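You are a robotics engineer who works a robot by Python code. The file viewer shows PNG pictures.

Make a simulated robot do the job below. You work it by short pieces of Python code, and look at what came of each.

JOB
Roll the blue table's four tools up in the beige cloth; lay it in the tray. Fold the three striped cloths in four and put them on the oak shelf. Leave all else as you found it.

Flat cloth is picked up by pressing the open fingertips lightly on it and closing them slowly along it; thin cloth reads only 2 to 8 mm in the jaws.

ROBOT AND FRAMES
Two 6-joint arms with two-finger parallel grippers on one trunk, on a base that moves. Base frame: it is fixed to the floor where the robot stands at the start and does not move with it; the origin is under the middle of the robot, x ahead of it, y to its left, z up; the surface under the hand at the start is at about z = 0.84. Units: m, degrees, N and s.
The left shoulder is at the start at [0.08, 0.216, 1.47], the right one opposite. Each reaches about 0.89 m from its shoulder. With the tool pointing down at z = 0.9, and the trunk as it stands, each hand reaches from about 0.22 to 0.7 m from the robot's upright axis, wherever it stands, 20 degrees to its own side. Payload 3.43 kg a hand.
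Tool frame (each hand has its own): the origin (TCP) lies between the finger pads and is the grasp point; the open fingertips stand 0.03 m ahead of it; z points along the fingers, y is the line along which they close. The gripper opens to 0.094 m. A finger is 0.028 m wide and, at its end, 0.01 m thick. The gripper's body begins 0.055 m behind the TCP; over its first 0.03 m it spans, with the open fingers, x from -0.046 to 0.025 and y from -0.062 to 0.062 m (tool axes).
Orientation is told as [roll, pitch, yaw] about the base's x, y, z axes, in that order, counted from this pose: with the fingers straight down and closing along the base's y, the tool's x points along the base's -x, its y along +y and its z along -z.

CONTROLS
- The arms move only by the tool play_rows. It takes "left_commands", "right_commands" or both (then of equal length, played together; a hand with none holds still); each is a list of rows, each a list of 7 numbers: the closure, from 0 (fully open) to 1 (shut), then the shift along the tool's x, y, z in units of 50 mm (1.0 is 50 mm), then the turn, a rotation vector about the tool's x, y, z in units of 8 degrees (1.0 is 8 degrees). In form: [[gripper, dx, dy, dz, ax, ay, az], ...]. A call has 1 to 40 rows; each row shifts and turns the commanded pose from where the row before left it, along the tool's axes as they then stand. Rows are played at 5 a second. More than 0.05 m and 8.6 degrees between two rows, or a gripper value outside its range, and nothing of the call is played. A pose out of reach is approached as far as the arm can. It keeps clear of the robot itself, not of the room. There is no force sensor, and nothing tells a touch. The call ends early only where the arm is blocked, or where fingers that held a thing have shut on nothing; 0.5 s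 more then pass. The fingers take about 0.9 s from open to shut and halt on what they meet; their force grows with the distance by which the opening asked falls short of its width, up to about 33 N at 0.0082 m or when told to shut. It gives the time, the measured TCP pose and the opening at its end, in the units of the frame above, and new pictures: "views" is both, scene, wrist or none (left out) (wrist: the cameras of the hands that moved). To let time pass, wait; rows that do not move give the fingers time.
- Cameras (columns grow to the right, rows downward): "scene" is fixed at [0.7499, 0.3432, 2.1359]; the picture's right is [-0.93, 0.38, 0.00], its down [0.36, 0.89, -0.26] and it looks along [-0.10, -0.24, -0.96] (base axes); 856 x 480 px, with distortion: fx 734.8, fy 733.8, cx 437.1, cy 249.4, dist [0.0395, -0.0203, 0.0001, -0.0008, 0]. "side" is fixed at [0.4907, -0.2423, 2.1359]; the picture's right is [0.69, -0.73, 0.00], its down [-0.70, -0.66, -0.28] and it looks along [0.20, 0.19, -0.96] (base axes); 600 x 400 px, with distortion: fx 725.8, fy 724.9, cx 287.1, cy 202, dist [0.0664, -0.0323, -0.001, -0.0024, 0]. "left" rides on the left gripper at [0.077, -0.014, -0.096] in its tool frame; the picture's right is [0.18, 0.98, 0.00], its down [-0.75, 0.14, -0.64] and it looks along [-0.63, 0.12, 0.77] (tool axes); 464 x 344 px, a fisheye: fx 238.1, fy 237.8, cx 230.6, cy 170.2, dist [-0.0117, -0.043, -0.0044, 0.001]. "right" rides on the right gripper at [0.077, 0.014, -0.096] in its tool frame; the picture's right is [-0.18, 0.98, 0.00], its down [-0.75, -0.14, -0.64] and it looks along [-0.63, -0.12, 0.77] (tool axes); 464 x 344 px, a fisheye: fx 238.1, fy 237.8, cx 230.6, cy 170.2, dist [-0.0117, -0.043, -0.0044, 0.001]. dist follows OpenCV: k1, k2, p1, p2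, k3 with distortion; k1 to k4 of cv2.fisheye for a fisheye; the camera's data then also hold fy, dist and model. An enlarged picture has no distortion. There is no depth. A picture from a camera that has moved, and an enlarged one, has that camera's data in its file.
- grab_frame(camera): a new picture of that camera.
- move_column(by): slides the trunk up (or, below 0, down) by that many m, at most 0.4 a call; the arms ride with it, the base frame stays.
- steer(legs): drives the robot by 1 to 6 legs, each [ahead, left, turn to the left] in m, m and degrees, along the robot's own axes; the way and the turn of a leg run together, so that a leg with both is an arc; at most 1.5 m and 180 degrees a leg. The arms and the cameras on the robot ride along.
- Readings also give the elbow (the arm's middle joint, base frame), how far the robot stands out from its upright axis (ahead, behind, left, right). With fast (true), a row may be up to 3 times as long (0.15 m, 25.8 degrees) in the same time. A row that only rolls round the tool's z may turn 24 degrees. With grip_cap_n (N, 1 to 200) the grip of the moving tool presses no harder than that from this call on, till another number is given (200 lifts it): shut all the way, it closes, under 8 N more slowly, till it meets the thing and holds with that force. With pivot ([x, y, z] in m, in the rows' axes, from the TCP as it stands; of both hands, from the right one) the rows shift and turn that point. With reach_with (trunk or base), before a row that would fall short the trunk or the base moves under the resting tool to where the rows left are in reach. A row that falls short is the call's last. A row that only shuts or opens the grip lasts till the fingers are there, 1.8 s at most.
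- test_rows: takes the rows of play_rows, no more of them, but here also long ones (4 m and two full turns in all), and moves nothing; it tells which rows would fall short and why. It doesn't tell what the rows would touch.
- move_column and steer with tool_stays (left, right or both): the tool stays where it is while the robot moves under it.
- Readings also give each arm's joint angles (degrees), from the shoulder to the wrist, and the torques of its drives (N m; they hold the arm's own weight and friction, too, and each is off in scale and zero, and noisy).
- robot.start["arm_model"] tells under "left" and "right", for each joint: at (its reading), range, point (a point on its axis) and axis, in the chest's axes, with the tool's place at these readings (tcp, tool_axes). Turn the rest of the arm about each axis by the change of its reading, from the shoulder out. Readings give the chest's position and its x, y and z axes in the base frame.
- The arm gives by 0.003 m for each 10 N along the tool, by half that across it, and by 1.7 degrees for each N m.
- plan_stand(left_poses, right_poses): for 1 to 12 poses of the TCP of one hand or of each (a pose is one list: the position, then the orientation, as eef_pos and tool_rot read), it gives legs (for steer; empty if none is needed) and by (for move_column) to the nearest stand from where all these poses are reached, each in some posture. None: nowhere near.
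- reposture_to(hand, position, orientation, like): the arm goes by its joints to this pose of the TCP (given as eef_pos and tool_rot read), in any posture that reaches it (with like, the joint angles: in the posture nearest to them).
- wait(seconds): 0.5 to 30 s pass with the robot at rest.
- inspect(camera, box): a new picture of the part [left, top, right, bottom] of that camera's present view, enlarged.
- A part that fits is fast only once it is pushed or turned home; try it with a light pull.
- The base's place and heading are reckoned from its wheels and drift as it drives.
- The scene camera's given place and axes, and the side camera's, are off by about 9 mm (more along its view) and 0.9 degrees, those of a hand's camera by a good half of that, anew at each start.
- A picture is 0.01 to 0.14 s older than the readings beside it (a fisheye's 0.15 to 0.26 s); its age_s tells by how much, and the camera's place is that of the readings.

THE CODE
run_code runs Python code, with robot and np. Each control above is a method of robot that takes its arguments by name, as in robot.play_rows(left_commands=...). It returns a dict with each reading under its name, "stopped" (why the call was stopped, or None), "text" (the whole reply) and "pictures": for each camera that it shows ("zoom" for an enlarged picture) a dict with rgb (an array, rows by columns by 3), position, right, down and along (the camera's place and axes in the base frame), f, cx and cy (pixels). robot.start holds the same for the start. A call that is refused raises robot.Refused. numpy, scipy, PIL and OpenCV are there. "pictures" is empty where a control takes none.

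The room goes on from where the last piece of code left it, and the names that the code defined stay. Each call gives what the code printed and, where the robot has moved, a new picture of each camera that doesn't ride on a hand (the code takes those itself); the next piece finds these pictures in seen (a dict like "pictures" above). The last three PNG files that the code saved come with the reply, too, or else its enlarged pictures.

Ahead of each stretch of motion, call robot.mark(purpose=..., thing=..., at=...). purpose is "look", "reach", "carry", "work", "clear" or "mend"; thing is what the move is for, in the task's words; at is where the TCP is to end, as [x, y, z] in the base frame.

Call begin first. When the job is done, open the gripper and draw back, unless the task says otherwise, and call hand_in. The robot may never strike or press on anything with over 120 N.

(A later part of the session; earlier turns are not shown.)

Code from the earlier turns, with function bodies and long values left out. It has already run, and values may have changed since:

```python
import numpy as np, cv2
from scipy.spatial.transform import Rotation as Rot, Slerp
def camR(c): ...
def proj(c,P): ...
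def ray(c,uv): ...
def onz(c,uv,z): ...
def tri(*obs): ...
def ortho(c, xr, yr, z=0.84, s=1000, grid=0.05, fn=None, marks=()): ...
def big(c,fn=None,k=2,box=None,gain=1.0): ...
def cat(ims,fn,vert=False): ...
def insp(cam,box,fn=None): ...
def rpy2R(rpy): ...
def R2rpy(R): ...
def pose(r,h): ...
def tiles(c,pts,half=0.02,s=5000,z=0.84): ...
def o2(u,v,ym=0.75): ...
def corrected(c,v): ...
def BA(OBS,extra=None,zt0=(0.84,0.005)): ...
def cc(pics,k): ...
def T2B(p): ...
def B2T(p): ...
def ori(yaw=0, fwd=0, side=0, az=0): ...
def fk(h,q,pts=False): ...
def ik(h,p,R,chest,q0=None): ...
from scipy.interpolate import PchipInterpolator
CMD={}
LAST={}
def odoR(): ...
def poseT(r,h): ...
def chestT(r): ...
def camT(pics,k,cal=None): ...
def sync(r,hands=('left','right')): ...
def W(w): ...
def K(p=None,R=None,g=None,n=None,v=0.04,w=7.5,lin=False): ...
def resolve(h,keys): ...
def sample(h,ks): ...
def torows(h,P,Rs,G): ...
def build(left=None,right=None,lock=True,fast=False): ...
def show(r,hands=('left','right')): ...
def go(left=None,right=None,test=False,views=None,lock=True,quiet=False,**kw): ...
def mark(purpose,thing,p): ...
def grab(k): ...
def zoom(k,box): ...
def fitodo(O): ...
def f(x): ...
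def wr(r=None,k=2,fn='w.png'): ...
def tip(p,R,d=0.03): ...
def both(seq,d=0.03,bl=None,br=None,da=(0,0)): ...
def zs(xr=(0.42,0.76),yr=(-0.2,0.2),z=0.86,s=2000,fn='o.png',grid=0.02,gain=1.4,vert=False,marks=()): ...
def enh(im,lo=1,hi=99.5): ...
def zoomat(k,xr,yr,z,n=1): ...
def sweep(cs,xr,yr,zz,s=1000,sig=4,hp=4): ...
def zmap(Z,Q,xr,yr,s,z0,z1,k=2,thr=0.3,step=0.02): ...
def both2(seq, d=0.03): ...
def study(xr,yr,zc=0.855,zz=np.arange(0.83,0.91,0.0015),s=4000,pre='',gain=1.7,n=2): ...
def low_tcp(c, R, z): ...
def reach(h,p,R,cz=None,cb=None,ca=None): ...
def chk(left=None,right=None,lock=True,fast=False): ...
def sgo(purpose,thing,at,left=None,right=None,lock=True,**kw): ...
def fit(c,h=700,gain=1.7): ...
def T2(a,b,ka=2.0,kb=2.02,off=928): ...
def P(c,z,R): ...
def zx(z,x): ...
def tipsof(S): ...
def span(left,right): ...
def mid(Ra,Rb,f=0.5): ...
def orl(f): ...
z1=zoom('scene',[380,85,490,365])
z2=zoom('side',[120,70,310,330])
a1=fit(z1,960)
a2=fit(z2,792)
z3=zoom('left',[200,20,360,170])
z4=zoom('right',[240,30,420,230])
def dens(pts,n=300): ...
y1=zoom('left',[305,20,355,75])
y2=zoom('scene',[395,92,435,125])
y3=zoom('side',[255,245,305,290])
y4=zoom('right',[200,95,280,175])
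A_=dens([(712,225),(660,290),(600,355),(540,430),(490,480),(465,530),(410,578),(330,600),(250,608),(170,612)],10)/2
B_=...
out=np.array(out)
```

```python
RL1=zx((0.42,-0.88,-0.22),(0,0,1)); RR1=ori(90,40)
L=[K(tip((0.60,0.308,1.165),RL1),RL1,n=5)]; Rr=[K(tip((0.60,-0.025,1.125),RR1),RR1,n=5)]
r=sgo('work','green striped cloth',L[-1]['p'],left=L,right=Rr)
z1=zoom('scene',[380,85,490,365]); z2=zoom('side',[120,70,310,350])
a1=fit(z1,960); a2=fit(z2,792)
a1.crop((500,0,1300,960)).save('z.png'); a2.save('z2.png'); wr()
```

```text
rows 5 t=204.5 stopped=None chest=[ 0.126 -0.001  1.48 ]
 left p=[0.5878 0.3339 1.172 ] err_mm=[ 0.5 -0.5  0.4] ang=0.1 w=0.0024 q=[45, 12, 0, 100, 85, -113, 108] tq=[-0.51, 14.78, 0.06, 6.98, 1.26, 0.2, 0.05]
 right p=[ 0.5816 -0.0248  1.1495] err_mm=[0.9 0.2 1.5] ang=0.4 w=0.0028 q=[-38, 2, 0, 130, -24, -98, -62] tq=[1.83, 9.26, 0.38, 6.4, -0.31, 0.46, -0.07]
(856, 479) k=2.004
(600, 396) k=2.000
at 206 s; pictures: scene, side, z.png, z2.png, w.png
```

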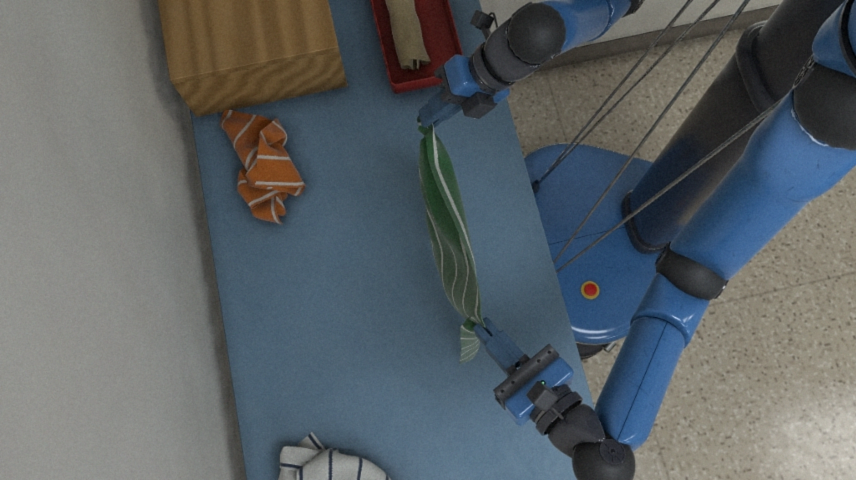

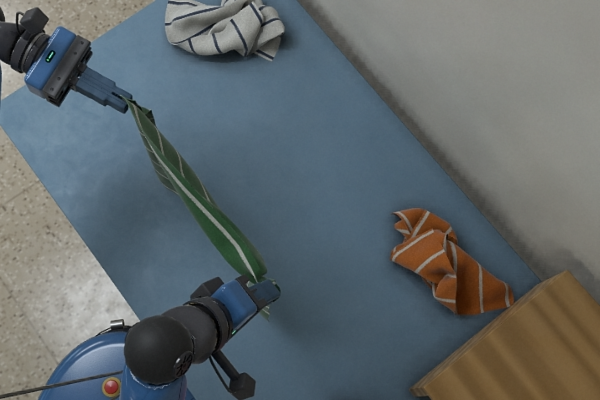

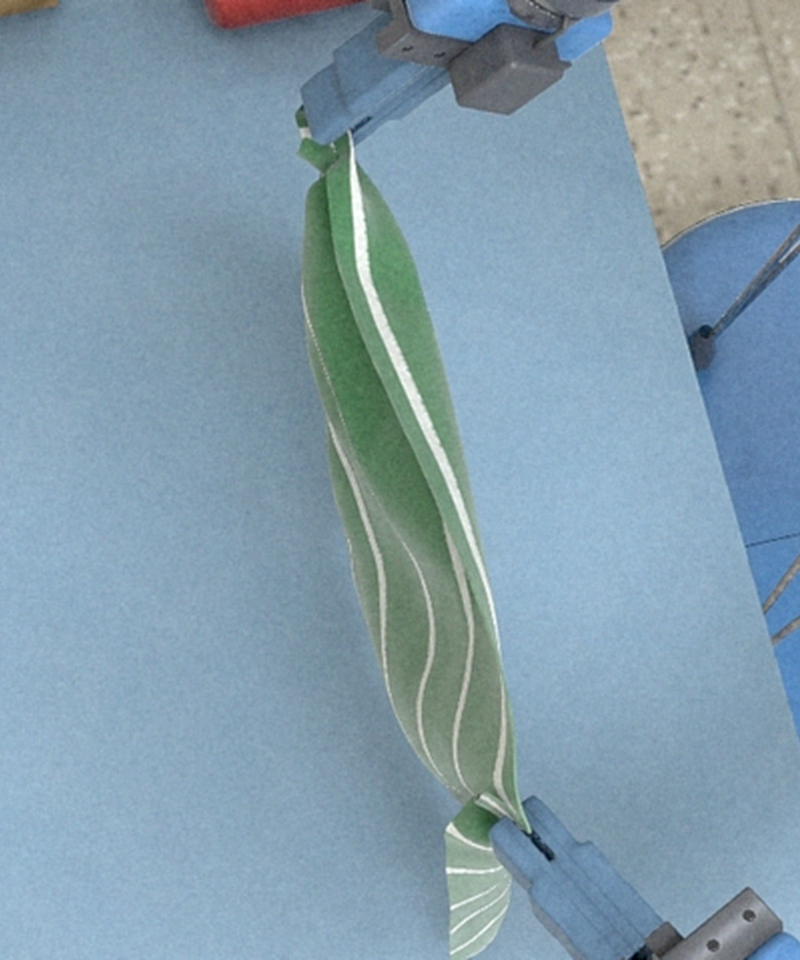

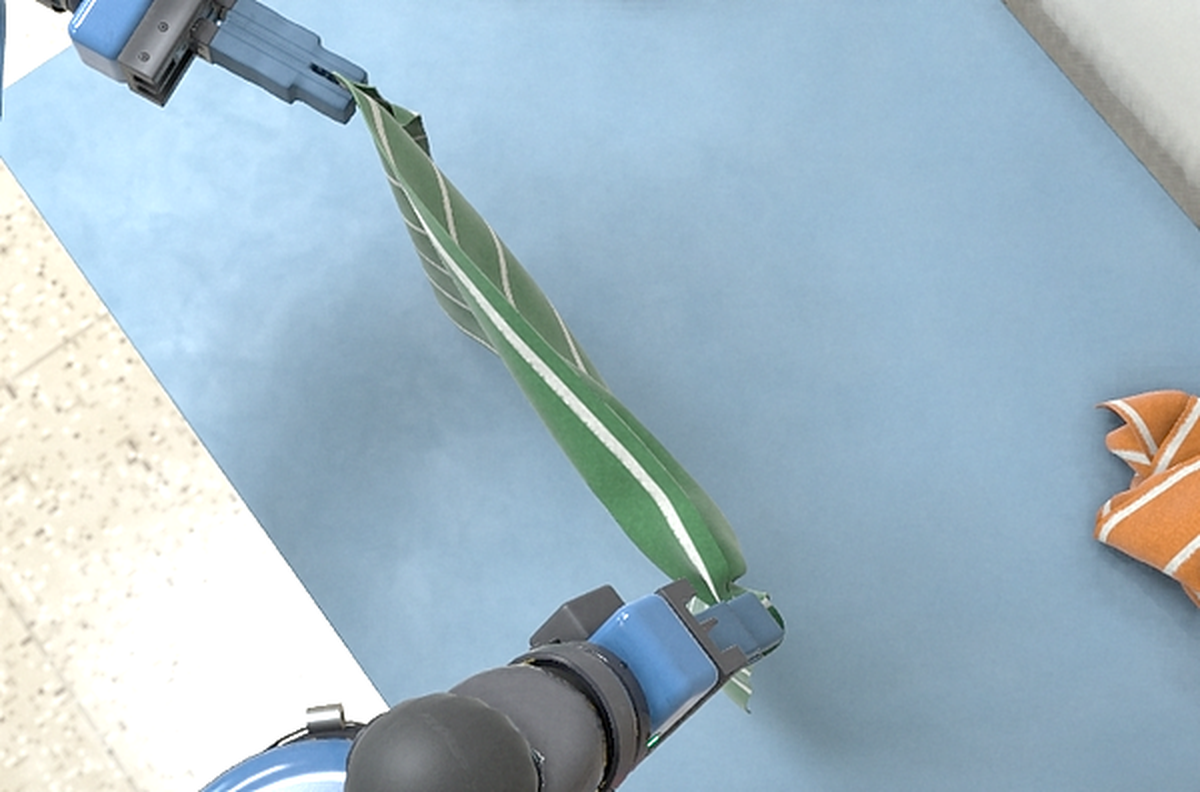

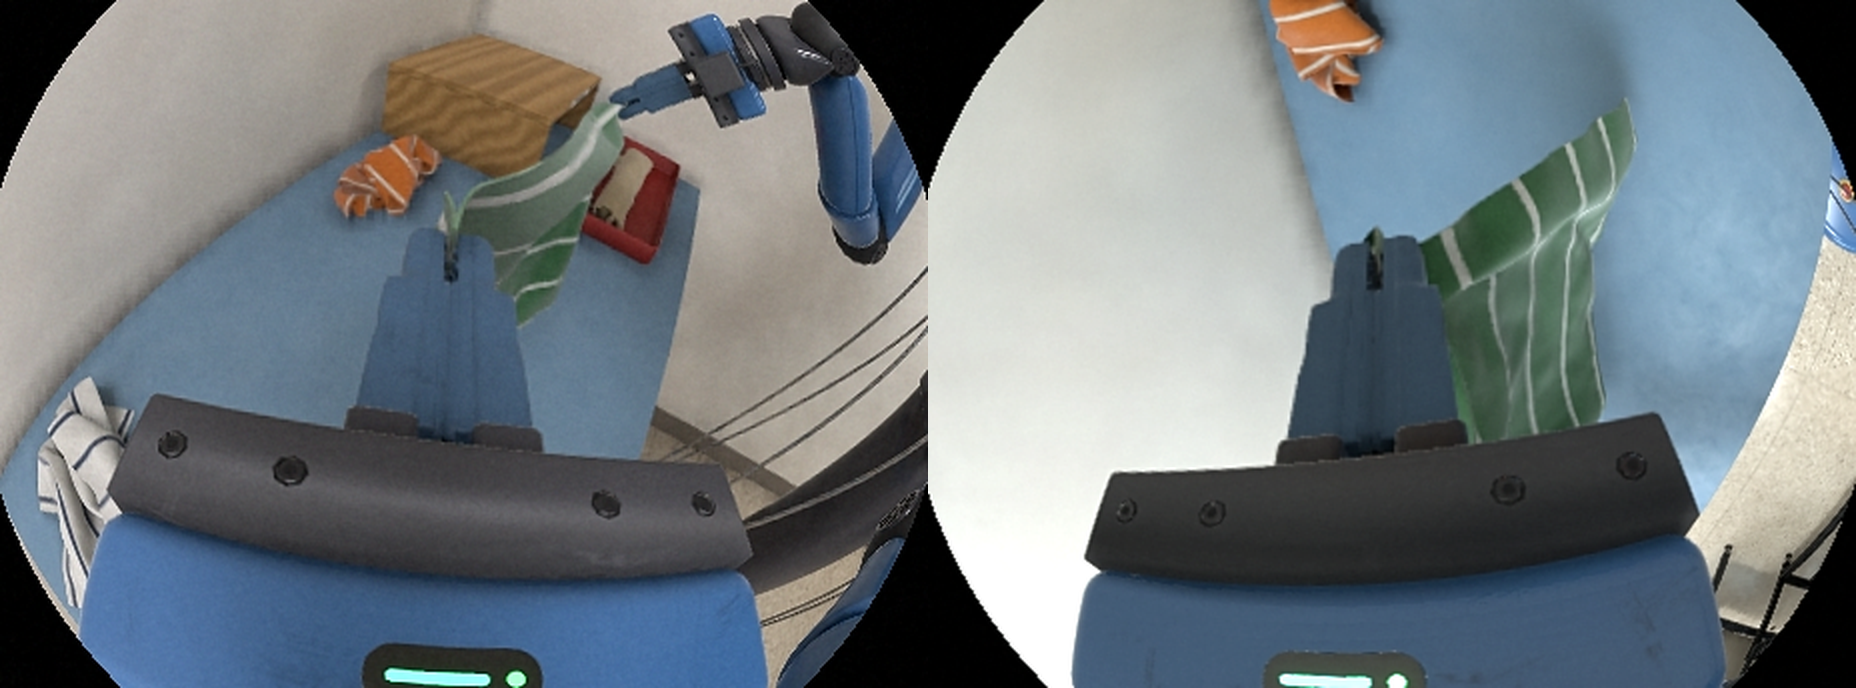

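```python
RL2=zx((0.42,-0.80,-0.42),(0,0,1)); RR2=ori(90,25)
pl=[(0.627,0.313,1.125),(0.725,0.318,1.04),(0.845,0.320,0.938)]
pr=[(0.615,-0.025,1.088),(0.700,-0.021,1.012),(0.812,-0.019,0.915)]
L=[];Rr=[]
for p,q,f,n_ in zip(pl,pr,(0.15,0.55,1),(3,5,7)):
    a=mid(RL1,RL2,f); b=mid(RR1,RR2,f); L.append(K(tip(p,a),a,n=n_)); Rr.append(K(tip(q,b),b,n=n_))
span(L,Rr)
r=sgo('work','green striped cloth',L[-1]['p'],left=L,right=Rr)
zs((0.54,0.92),(-0.1,0.4),z=0.841,s=1900,fn='o2.png'); wr()
```

```text
span [0.337 0.339 0.34  0.341 0.341 0.341 0.341 0.341 0.341 0.341 0.341 0.341 0.341 0.341 0.341]
rows 15 left hand would fall short: row 11, 12, 13, 14, 15 (row 11: the arm is stretched; short by 0.003 m and 0.0 degrees; the last pose is in reach with the trunk moved by -0.15 m; with reach_with the robot looks for a place from which the rows are in reach)
Traceback (most recent call last):
  File "code92", line 8, in <module>
    r=sgo('work','green striped cloth',L[-1]['p'],left=L,right=Rr)
  File "code72", line 10, in sgo
    if not chk(left,right,lock,kw.get('fast',False)): raise RuntimeError('not played')
                                                      ^^^^^^^^^^^^^^^^^^^^^^^^^^^^^^^^
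RuntimeError: not played
at 206 s; pictures: scene, side
```

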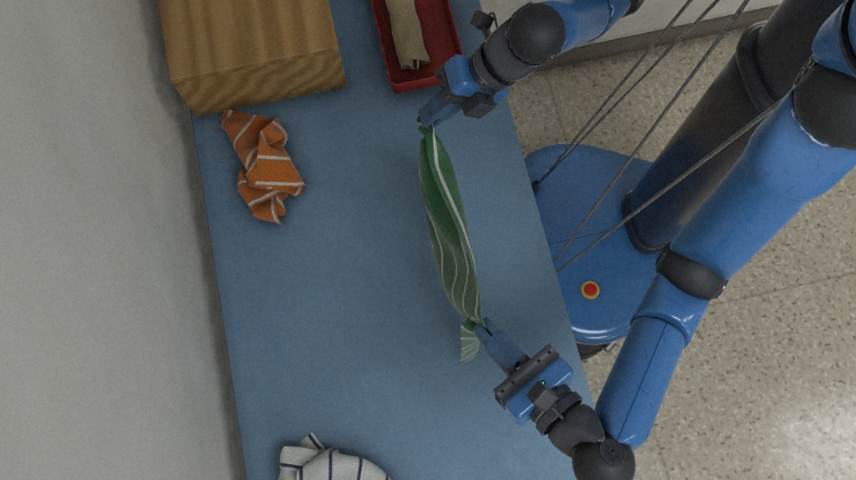

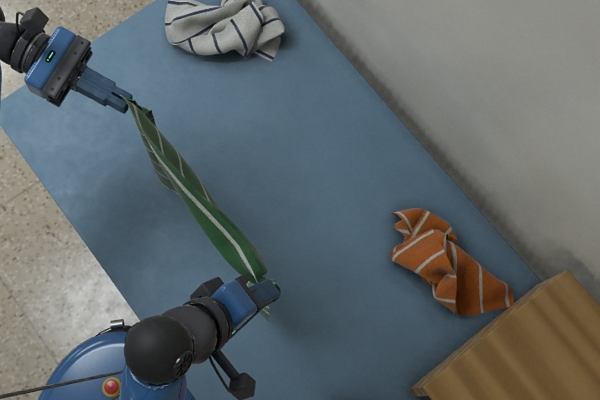

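```python
def feas(h,p,R,czs=np.arange(1.25,1.56,0.025),cb=None,q0=None):
    cp,cR=chestT(LAST['r']); out=[]; q=np.array(LAST['r'][h+'_joint angles']) if q0 is None else q0
    for cz in czs:
        c=cp.copy(); c[2]=cz
        if cb is not None: c[1]=cb
        qq,e,el=ik(h,p,R,(c,cR),q0=q)
        if e<0.0008 and qq[3]>15 and abs(qq[5])<113.5 and qq[3]<145: out.append(cz)
    print(h,np.round(p,3),(round(min(out),3),round(max(out),3)) if out else None)
RL2=zx((0.62,-0.68,-0.40),(0,0,1)); RR2=ori(90,35)
feas('left',*CMD['left']); feas('right',*CMD['right'])
for p,q,f in zip(pl,pr,(0.3,0.7,1)):
    a=mid(RL1,RL2,f); b=mid(RR1,RR2,f); feas('left',tip(p,a),a); feas('right',tip(q,b),b)
RL3=zx((0.15,-0.7,-0.7),(-1,0,0)); feas('left',tip((0.64,0.32,0.855),RL3),RL3,q0=[20,30,0,60,50,-80,0])
RR3=ori(90,50); feas('right',tip((0.68,-0.02,0.855),RR3),RR3)
RR3=ori(0,20,az=35); feas('right',tip((0.71,0.15,0.84),RR3),RR3)
RR3=ori(0,20,az=0); feas('right',tip((0.71,0.15,0.84),RR3),RR3)
```

```text
left [0.587 0.334 1.172] (np.float64(1.25), np.float64(1.55))
right [ 0.581 -0.025  1.148] (np.float64(1.4), np.float64(1.55))
left [0.612 0.338 1.133] (np.float64(1.25), np.float64(1.55))
right [ 0.596 -0.025  1.111] (np.float64(1.375), np.float64(1.55))
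left [0.708 0.34  1.05 ] (np.float64(1.25), np.float64(1.55))
right [ 0.682 -0.021  1.036] (np.float64(1.275), np.float64(1.55))
left [0.826 0.34  0.95 ] (np.float64(1.25), np.float64(1.4))
right [ 0.795 -0.019  0.94 ] (np.float64(1.25), np.float64(1.55))
left [0.636 0.341 0.876] (np.float64(1.325), np.float64(1.5))
right [ 0.657 -0.02   0.874] (np.float64(1.25), np.float64(1.55))
right [0.702 0.144 0.868] (np.float64(1.25), np.float64(1.475))
right [0.7   0.15  0.868] (np.float64(1.25), np.float64(1.45))
at 206 s; pictures: none, as the robot has not moved
```

```python
mark('work','green striped cloth',CMD['left'][0])
keep=dict(CMD)
r=robot.move_column(by=-0.088,tool_stays='both'); LAST['r']=r; show(r); sync(r)
L=[];Rr=[]
for p,q,f,n_ in zip(pl,pr,(0.3,0.7,1),(3,5,7)):
    a=mid(RL1,RL2,f); b=mid(RR1,RR2,f); L.append(K(tip(p,a),a,n=n_)); Rr.append(K(tip(q,b),b,n=n_))
r=sgo('work','green striped cloth',L[-1]['p'],left=L,right=Rr)
zs((0.54,0.92),(-0.1,0.4),z=0.841,s=1900,fn='o2.png'); wr()
```

```text
t=207.9 stopped=None chest=[ 0.126 -0.001  1.392]
 left p=[0.5886 0.3342 1.1728] err_mm=[ 1.2 -0.3  1.2] ang=0.4 w=0.0024 q=[45, 18, 0, 109, 92, -114, 125] tq=[-0.07, 15.3, 0.18, 5.41, 1.12, 0.42, -0.06]
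 right p=[ 0.5812 -0.0249  1.1497] err_mm=[0.5 0.1 1.7] ang=0.4 w=0.0028 q=[-38, 14, 0, 137, -26, -115, -70] tq=[1.74, 11.16, 0.5, 4.91, -0.24, 0.58, -0.06]
rows 15 t=211.5 stopped=None chest=[ 0.126 -0.001  1.392]
 left p=[0.8255 0.3411 0.9499] err_mm=[-0.9  0.8 -0.1] ang=0.3 w=0.0024 q=[28, 39, 0, 40, 69, -72, 84] tq=[-0.14, 22.8, -0.27, 6.58, 1.3, -0.17, 0.04]
 right p=[ 0.7949 -0.0195  0.9394] err_mm=[ 0.1 -0.5 -0.2] ang=0.3 w=0.0028 q=[-23, 26, 0, 75, -14, -69, -66] tq=[1.35, 16.22, 0.24, 7.92, -0.31, 0.32, -0.06]
at 212 s; pictures: scene, side, o2.png, w.png
```

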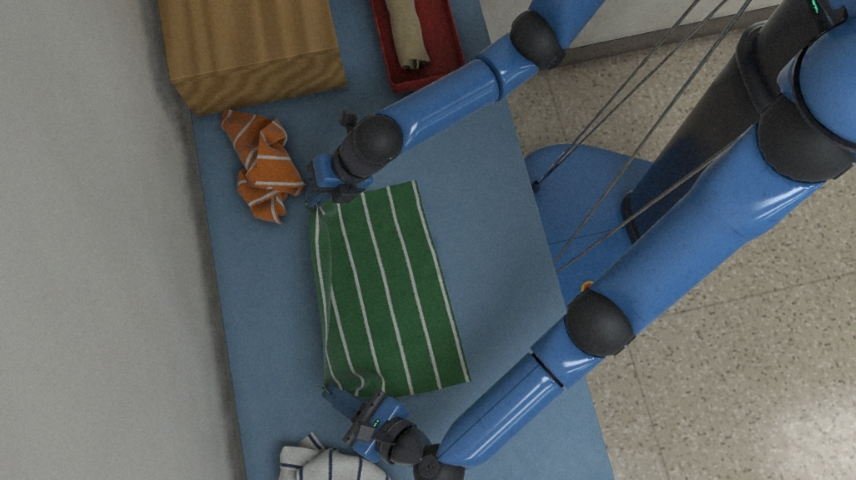

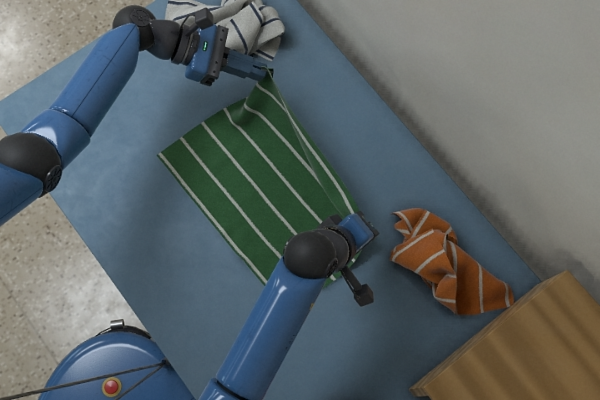

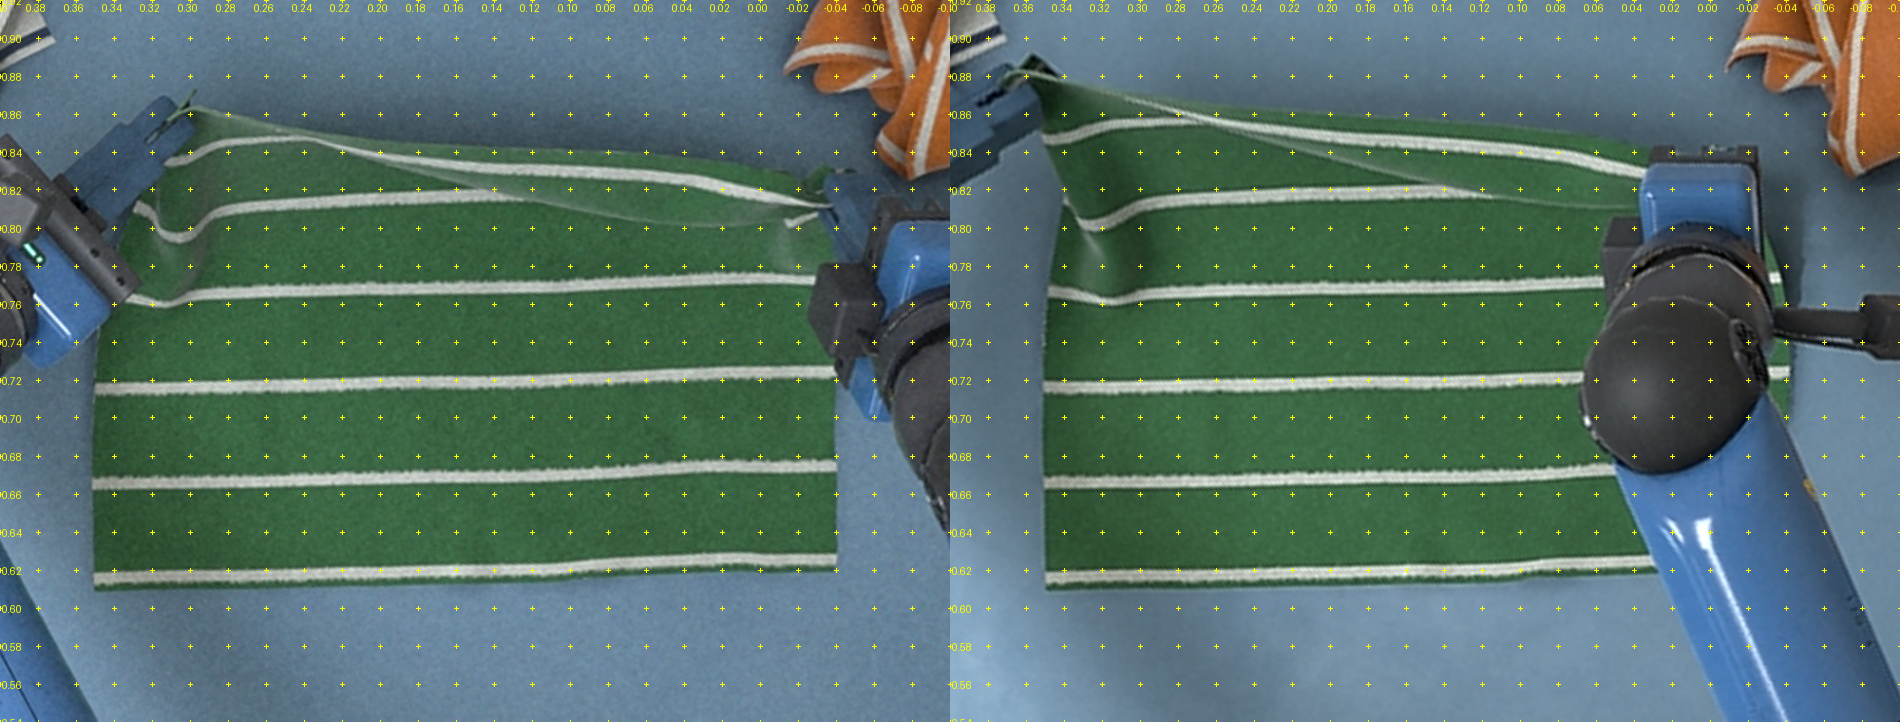

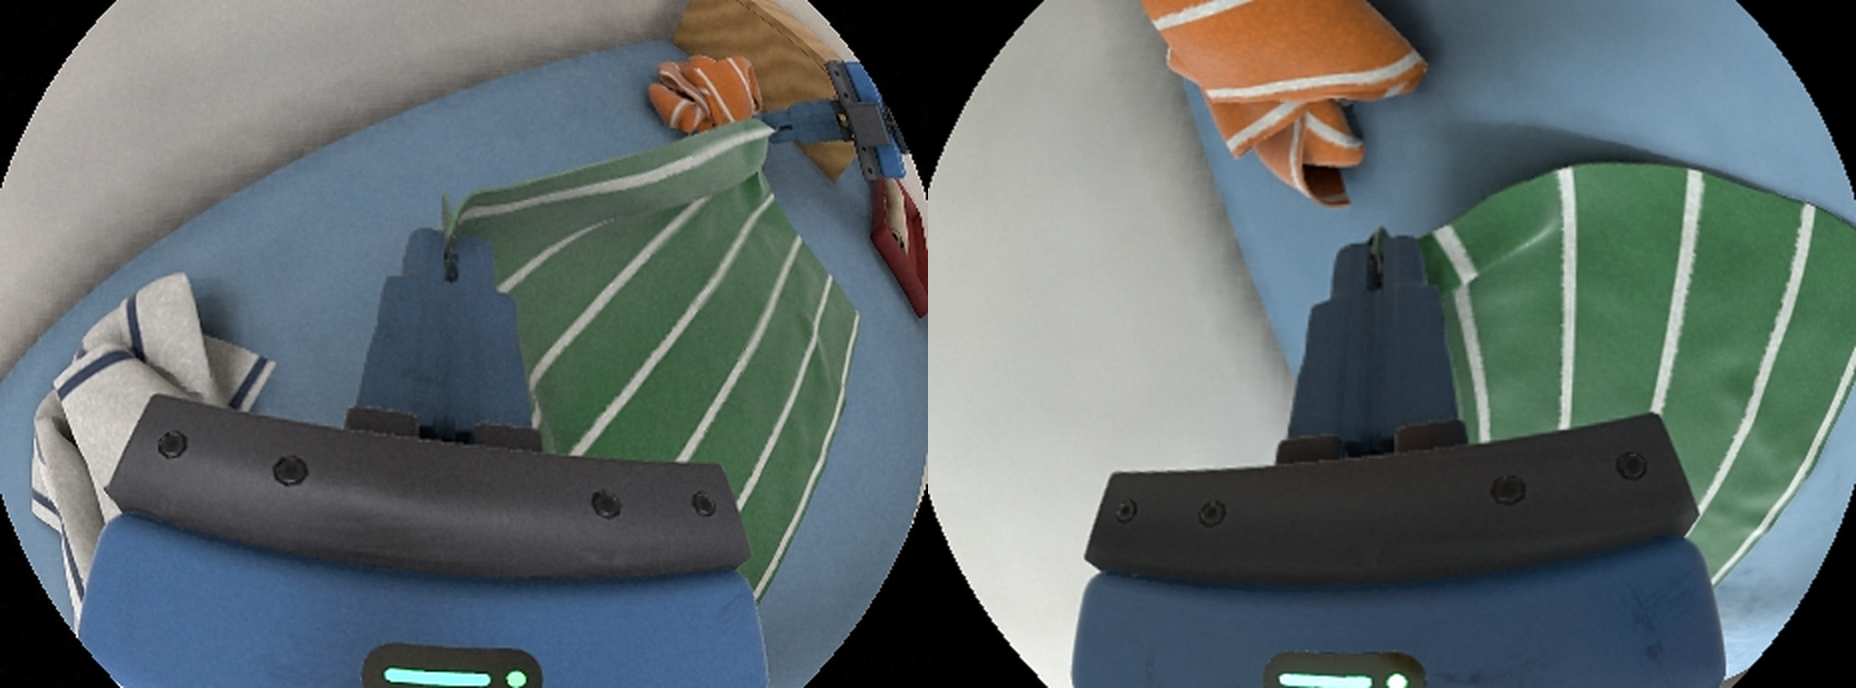

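```python
RL3=zx((0.15,-0.72,-0.68),(-1,0,0)); RR3=ori(90,50)
pl=[(0.775,0.321,0.935),(0.695,0.321,0.90),(0.628,0.321,0.857)]
pr=[(0.772,-0.022,0.912),(0.718,-0.024,0.887),(0.676,-0.024,0.859)]
L=[];Rr=[]
for p,q,f,n_ in zip(pl,pr,(0.36,0.72,1),(5,5,5)):
    a=mid(RL2,RL3,f); b=mid(RR2,RR3,f); L.append(K(tip(p,a),a,n=n_)); Rr.append(K(tip(q,b),b,n=n_))
print(np.degrees(Rot.from_matrix(RL2.T@RL3).magnitude())); span(L,Rr)
r=sgo('work','green striped cloth',L[-1]['p'],left=L,right=Rr)
zs((0.56,0.84),(-0.08,0.4),z=0.846,s=3000,fn='o2.png',vert=True); wr()
```

```text
118.03746296682795
span [0.342 0.343 0.343 0.344 0.344 0.344 0.344 0.345 0.345 0.346 0.347 0.347 0.347 0.348 0.348]
rows 15 t=215.2 stopped=None chest=[ 0.126 -0.001  1.392]
 left p=[0.6227 0.3426 0.8769] err_mm=[-0.8  0.  -0.5] ang=0.2 w=0.0022 q=[36, 20, 0, 68, 44, -106, -26] tq=[0.95, 17.73, 0.03, 6.39, 0.58, -0.25, 0.0]
 right p=[ 0.6528 -0.0239  0.8779] err_mm=[-0.2  0.1 -0.4] ang=0.3 w=0.0028 q=[-34, -1, 0, 95, -32, -53, -46] tq=[2.82, 8.65, 0.3, 7.53, -0.89, 0.29, -0.03]
at 216 s; pictures: scene, side, o2.png, w.png
```

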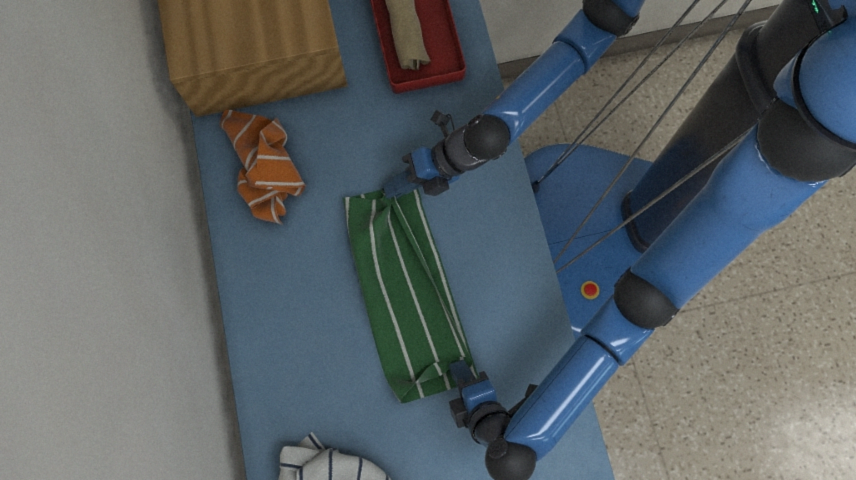

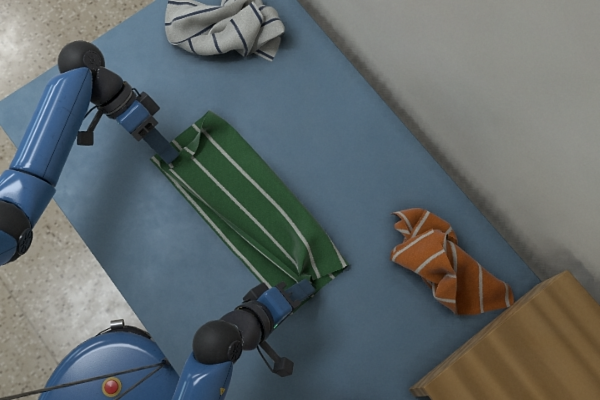

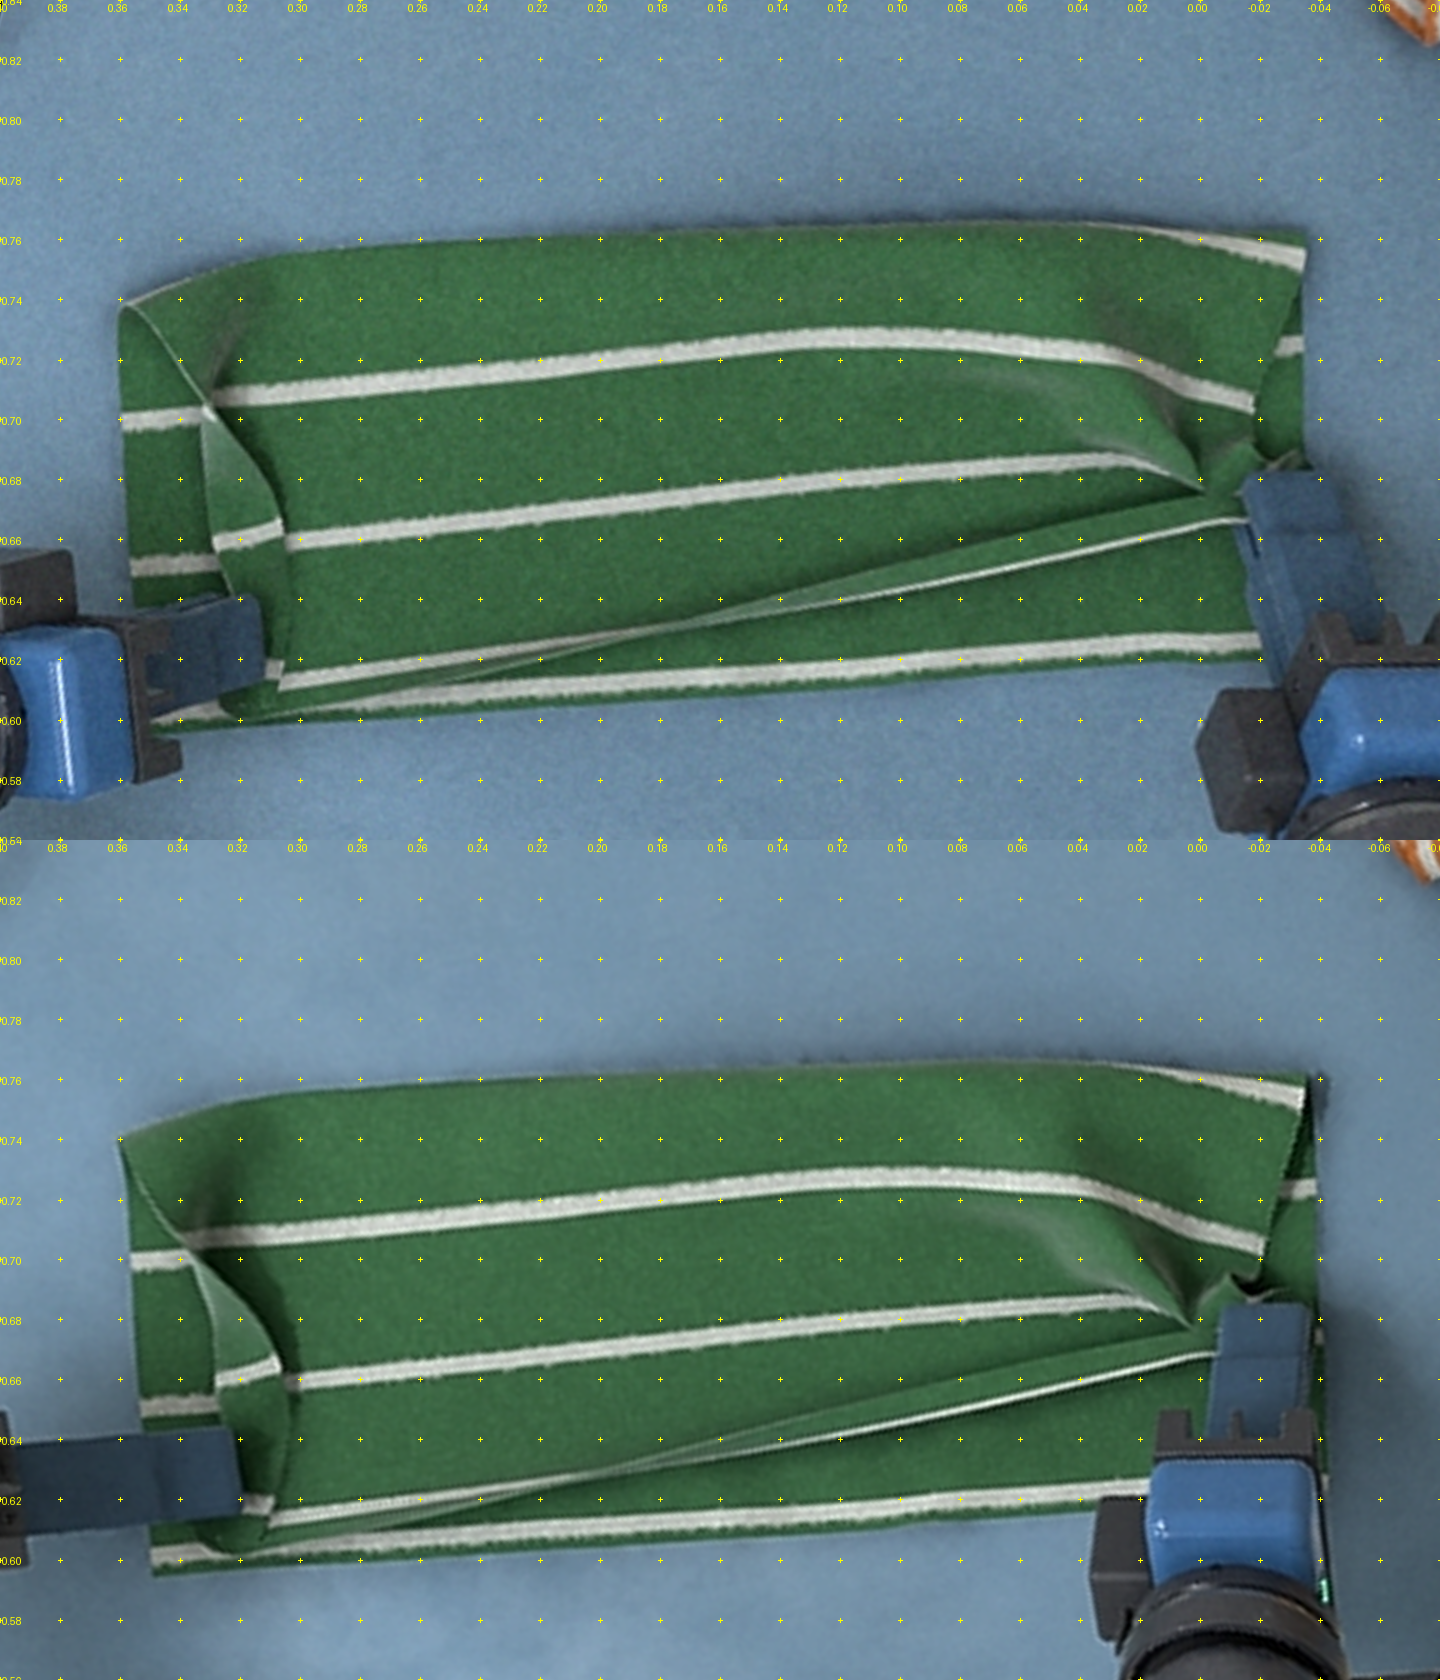

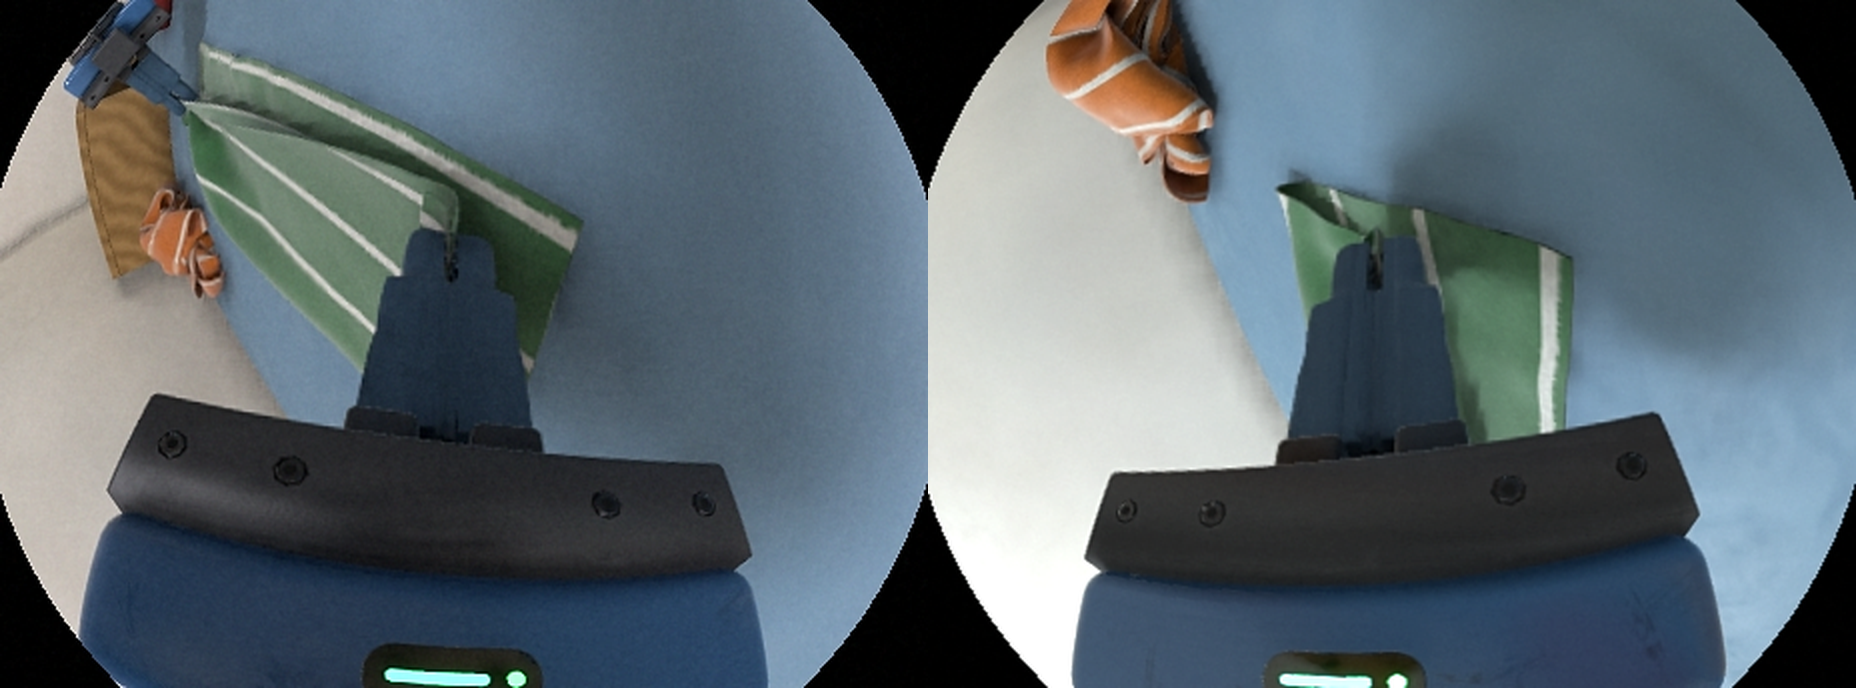

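```python
r=sgo('work','green striped cloth',CMD['right'][0],right=[K(g=W(0.013),n=2),K(n=1)])
y2=zoomat('scene',(0.62,0.74),(-0.05,0.06),0.855); y3=zoomat('side',(0.62,0.74),(-0.05,0.06),0.855); y4=zoom('right',[165,75,295,175])
cat([fit(y2,600),fit(y3,600)],'z2.png'); fit(y4,928).save('z.png')
```

```text
rows 3 t=216.3 stopped=None chest=[ 0.126 -0.001  1.392]
 right p=[ 0.6531 -0.0245  0.8778] err_mm=[ 0.1 -0.5 -0.5] ang=0.4 w=0.0126 q=[-34, -1, 0, 95, -32, -53, -47] tq=[1.25, 9.15, 0.32, 7.62, -0.61, 0.48, -0.02]
(856, 479) k=1.253
(600, 396) k=1.515
(464, 464) k=2.000
at 216 s; pictures: scene, side, z2.png, z.png
```

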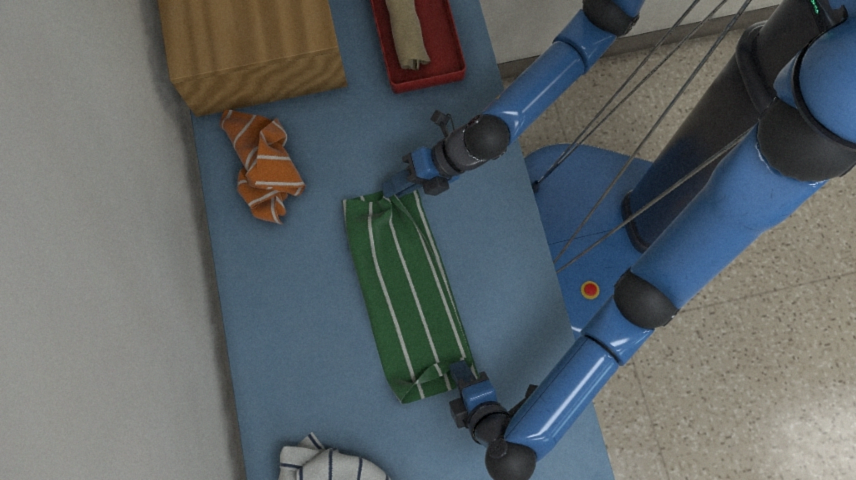

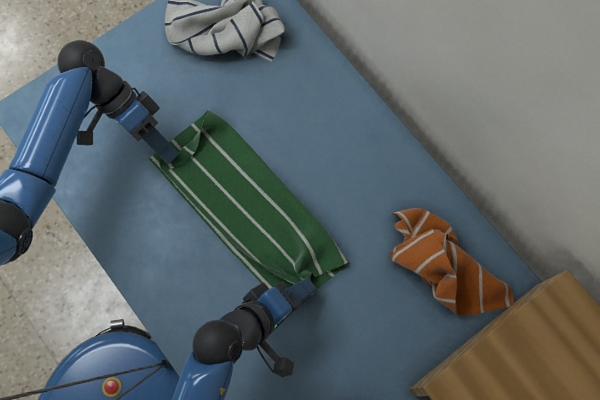

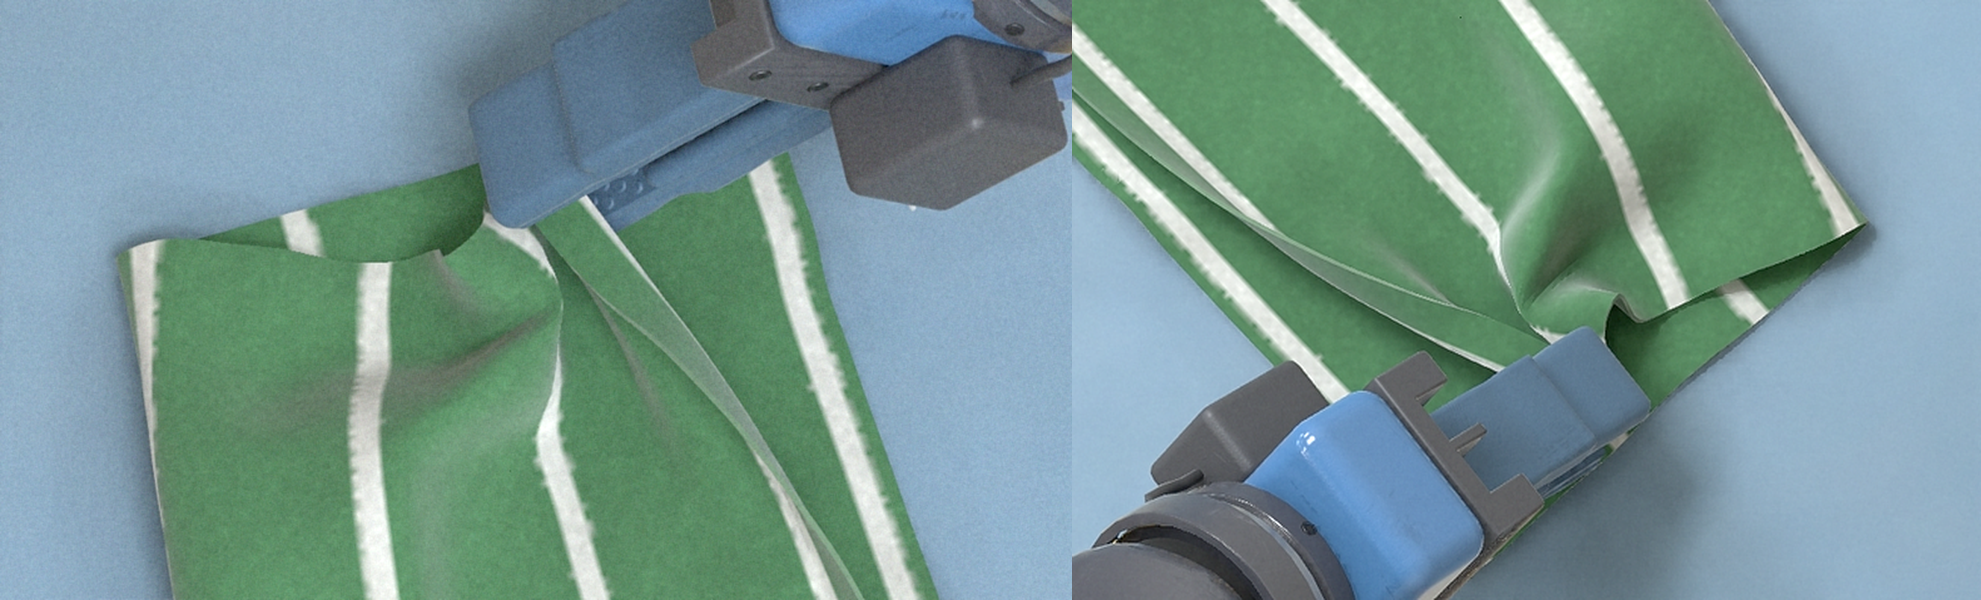

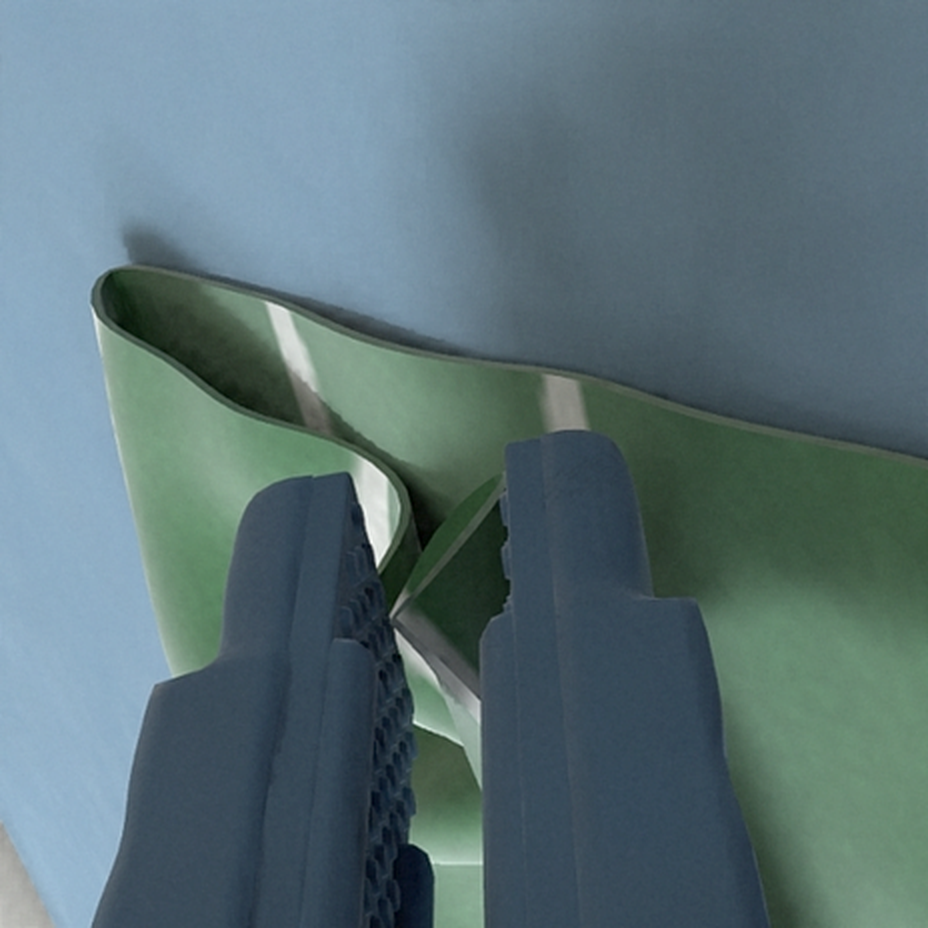

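```python
p0=CMD['right'][0]; R_=CMD['right'][1]
keys=[K(p0-0.005*R_[:,2],n=1),K(g=1.0,n=3),K(n=2)]
r=sgo('work','green striped cloth',keys[0]['p'],right=keys)
if r['right_width']>0.001:
    keys=[K(tip((0.655,-0.028,0.862),R_),n=3),K(tip((0.640,-0.030,0.859),R_),n=2)]
    r=sgo('work','green striped cloth',keys[-1]['p'],right=keys)
zs((0.56,0.80),(-0.08,0.4),z=0.846,s=3000,fn='o2.png',vert=True)
y4=zoom('right',[165,75,295,175]); y5=zoom('left',[165,60,295,175]); cat([fit(y5,928),fit(y4,928)],'z.png')
```

```text
rows 6 t=218.5 stopped=None chest=[ 0.127 -0.001  1.392]
 right p=[ 0.6492 -0.0241  0.8807] err_mm=[-0.  -0.1 -0.8] ang=0.4 w=0.0022 q=[-34, -2, 0, 96, -32, -54, -47] tq=[1.51, 8.77, 0.42, 7.81, -0.54, 0.48, -0.08]
rows 5 t=219.9 stopped=None chest=[ 0.126 -0.001  1.392]
 right p=[ 0.6167 -0.0306  0.8783] err_mm=[-0.3 -0.6  0. ] ang=0.3 w=0.0022 q=[-36, -7, 0, 100, -33, -55, -44] tq=[1.29, 7.38, 0.36, 7.74, -0.62, 0.49, -0.04]
(464, 464) k=2.000
(464, 464) k=2.000
at 220 s; pictures: scene, side, o2.png, z.png
```

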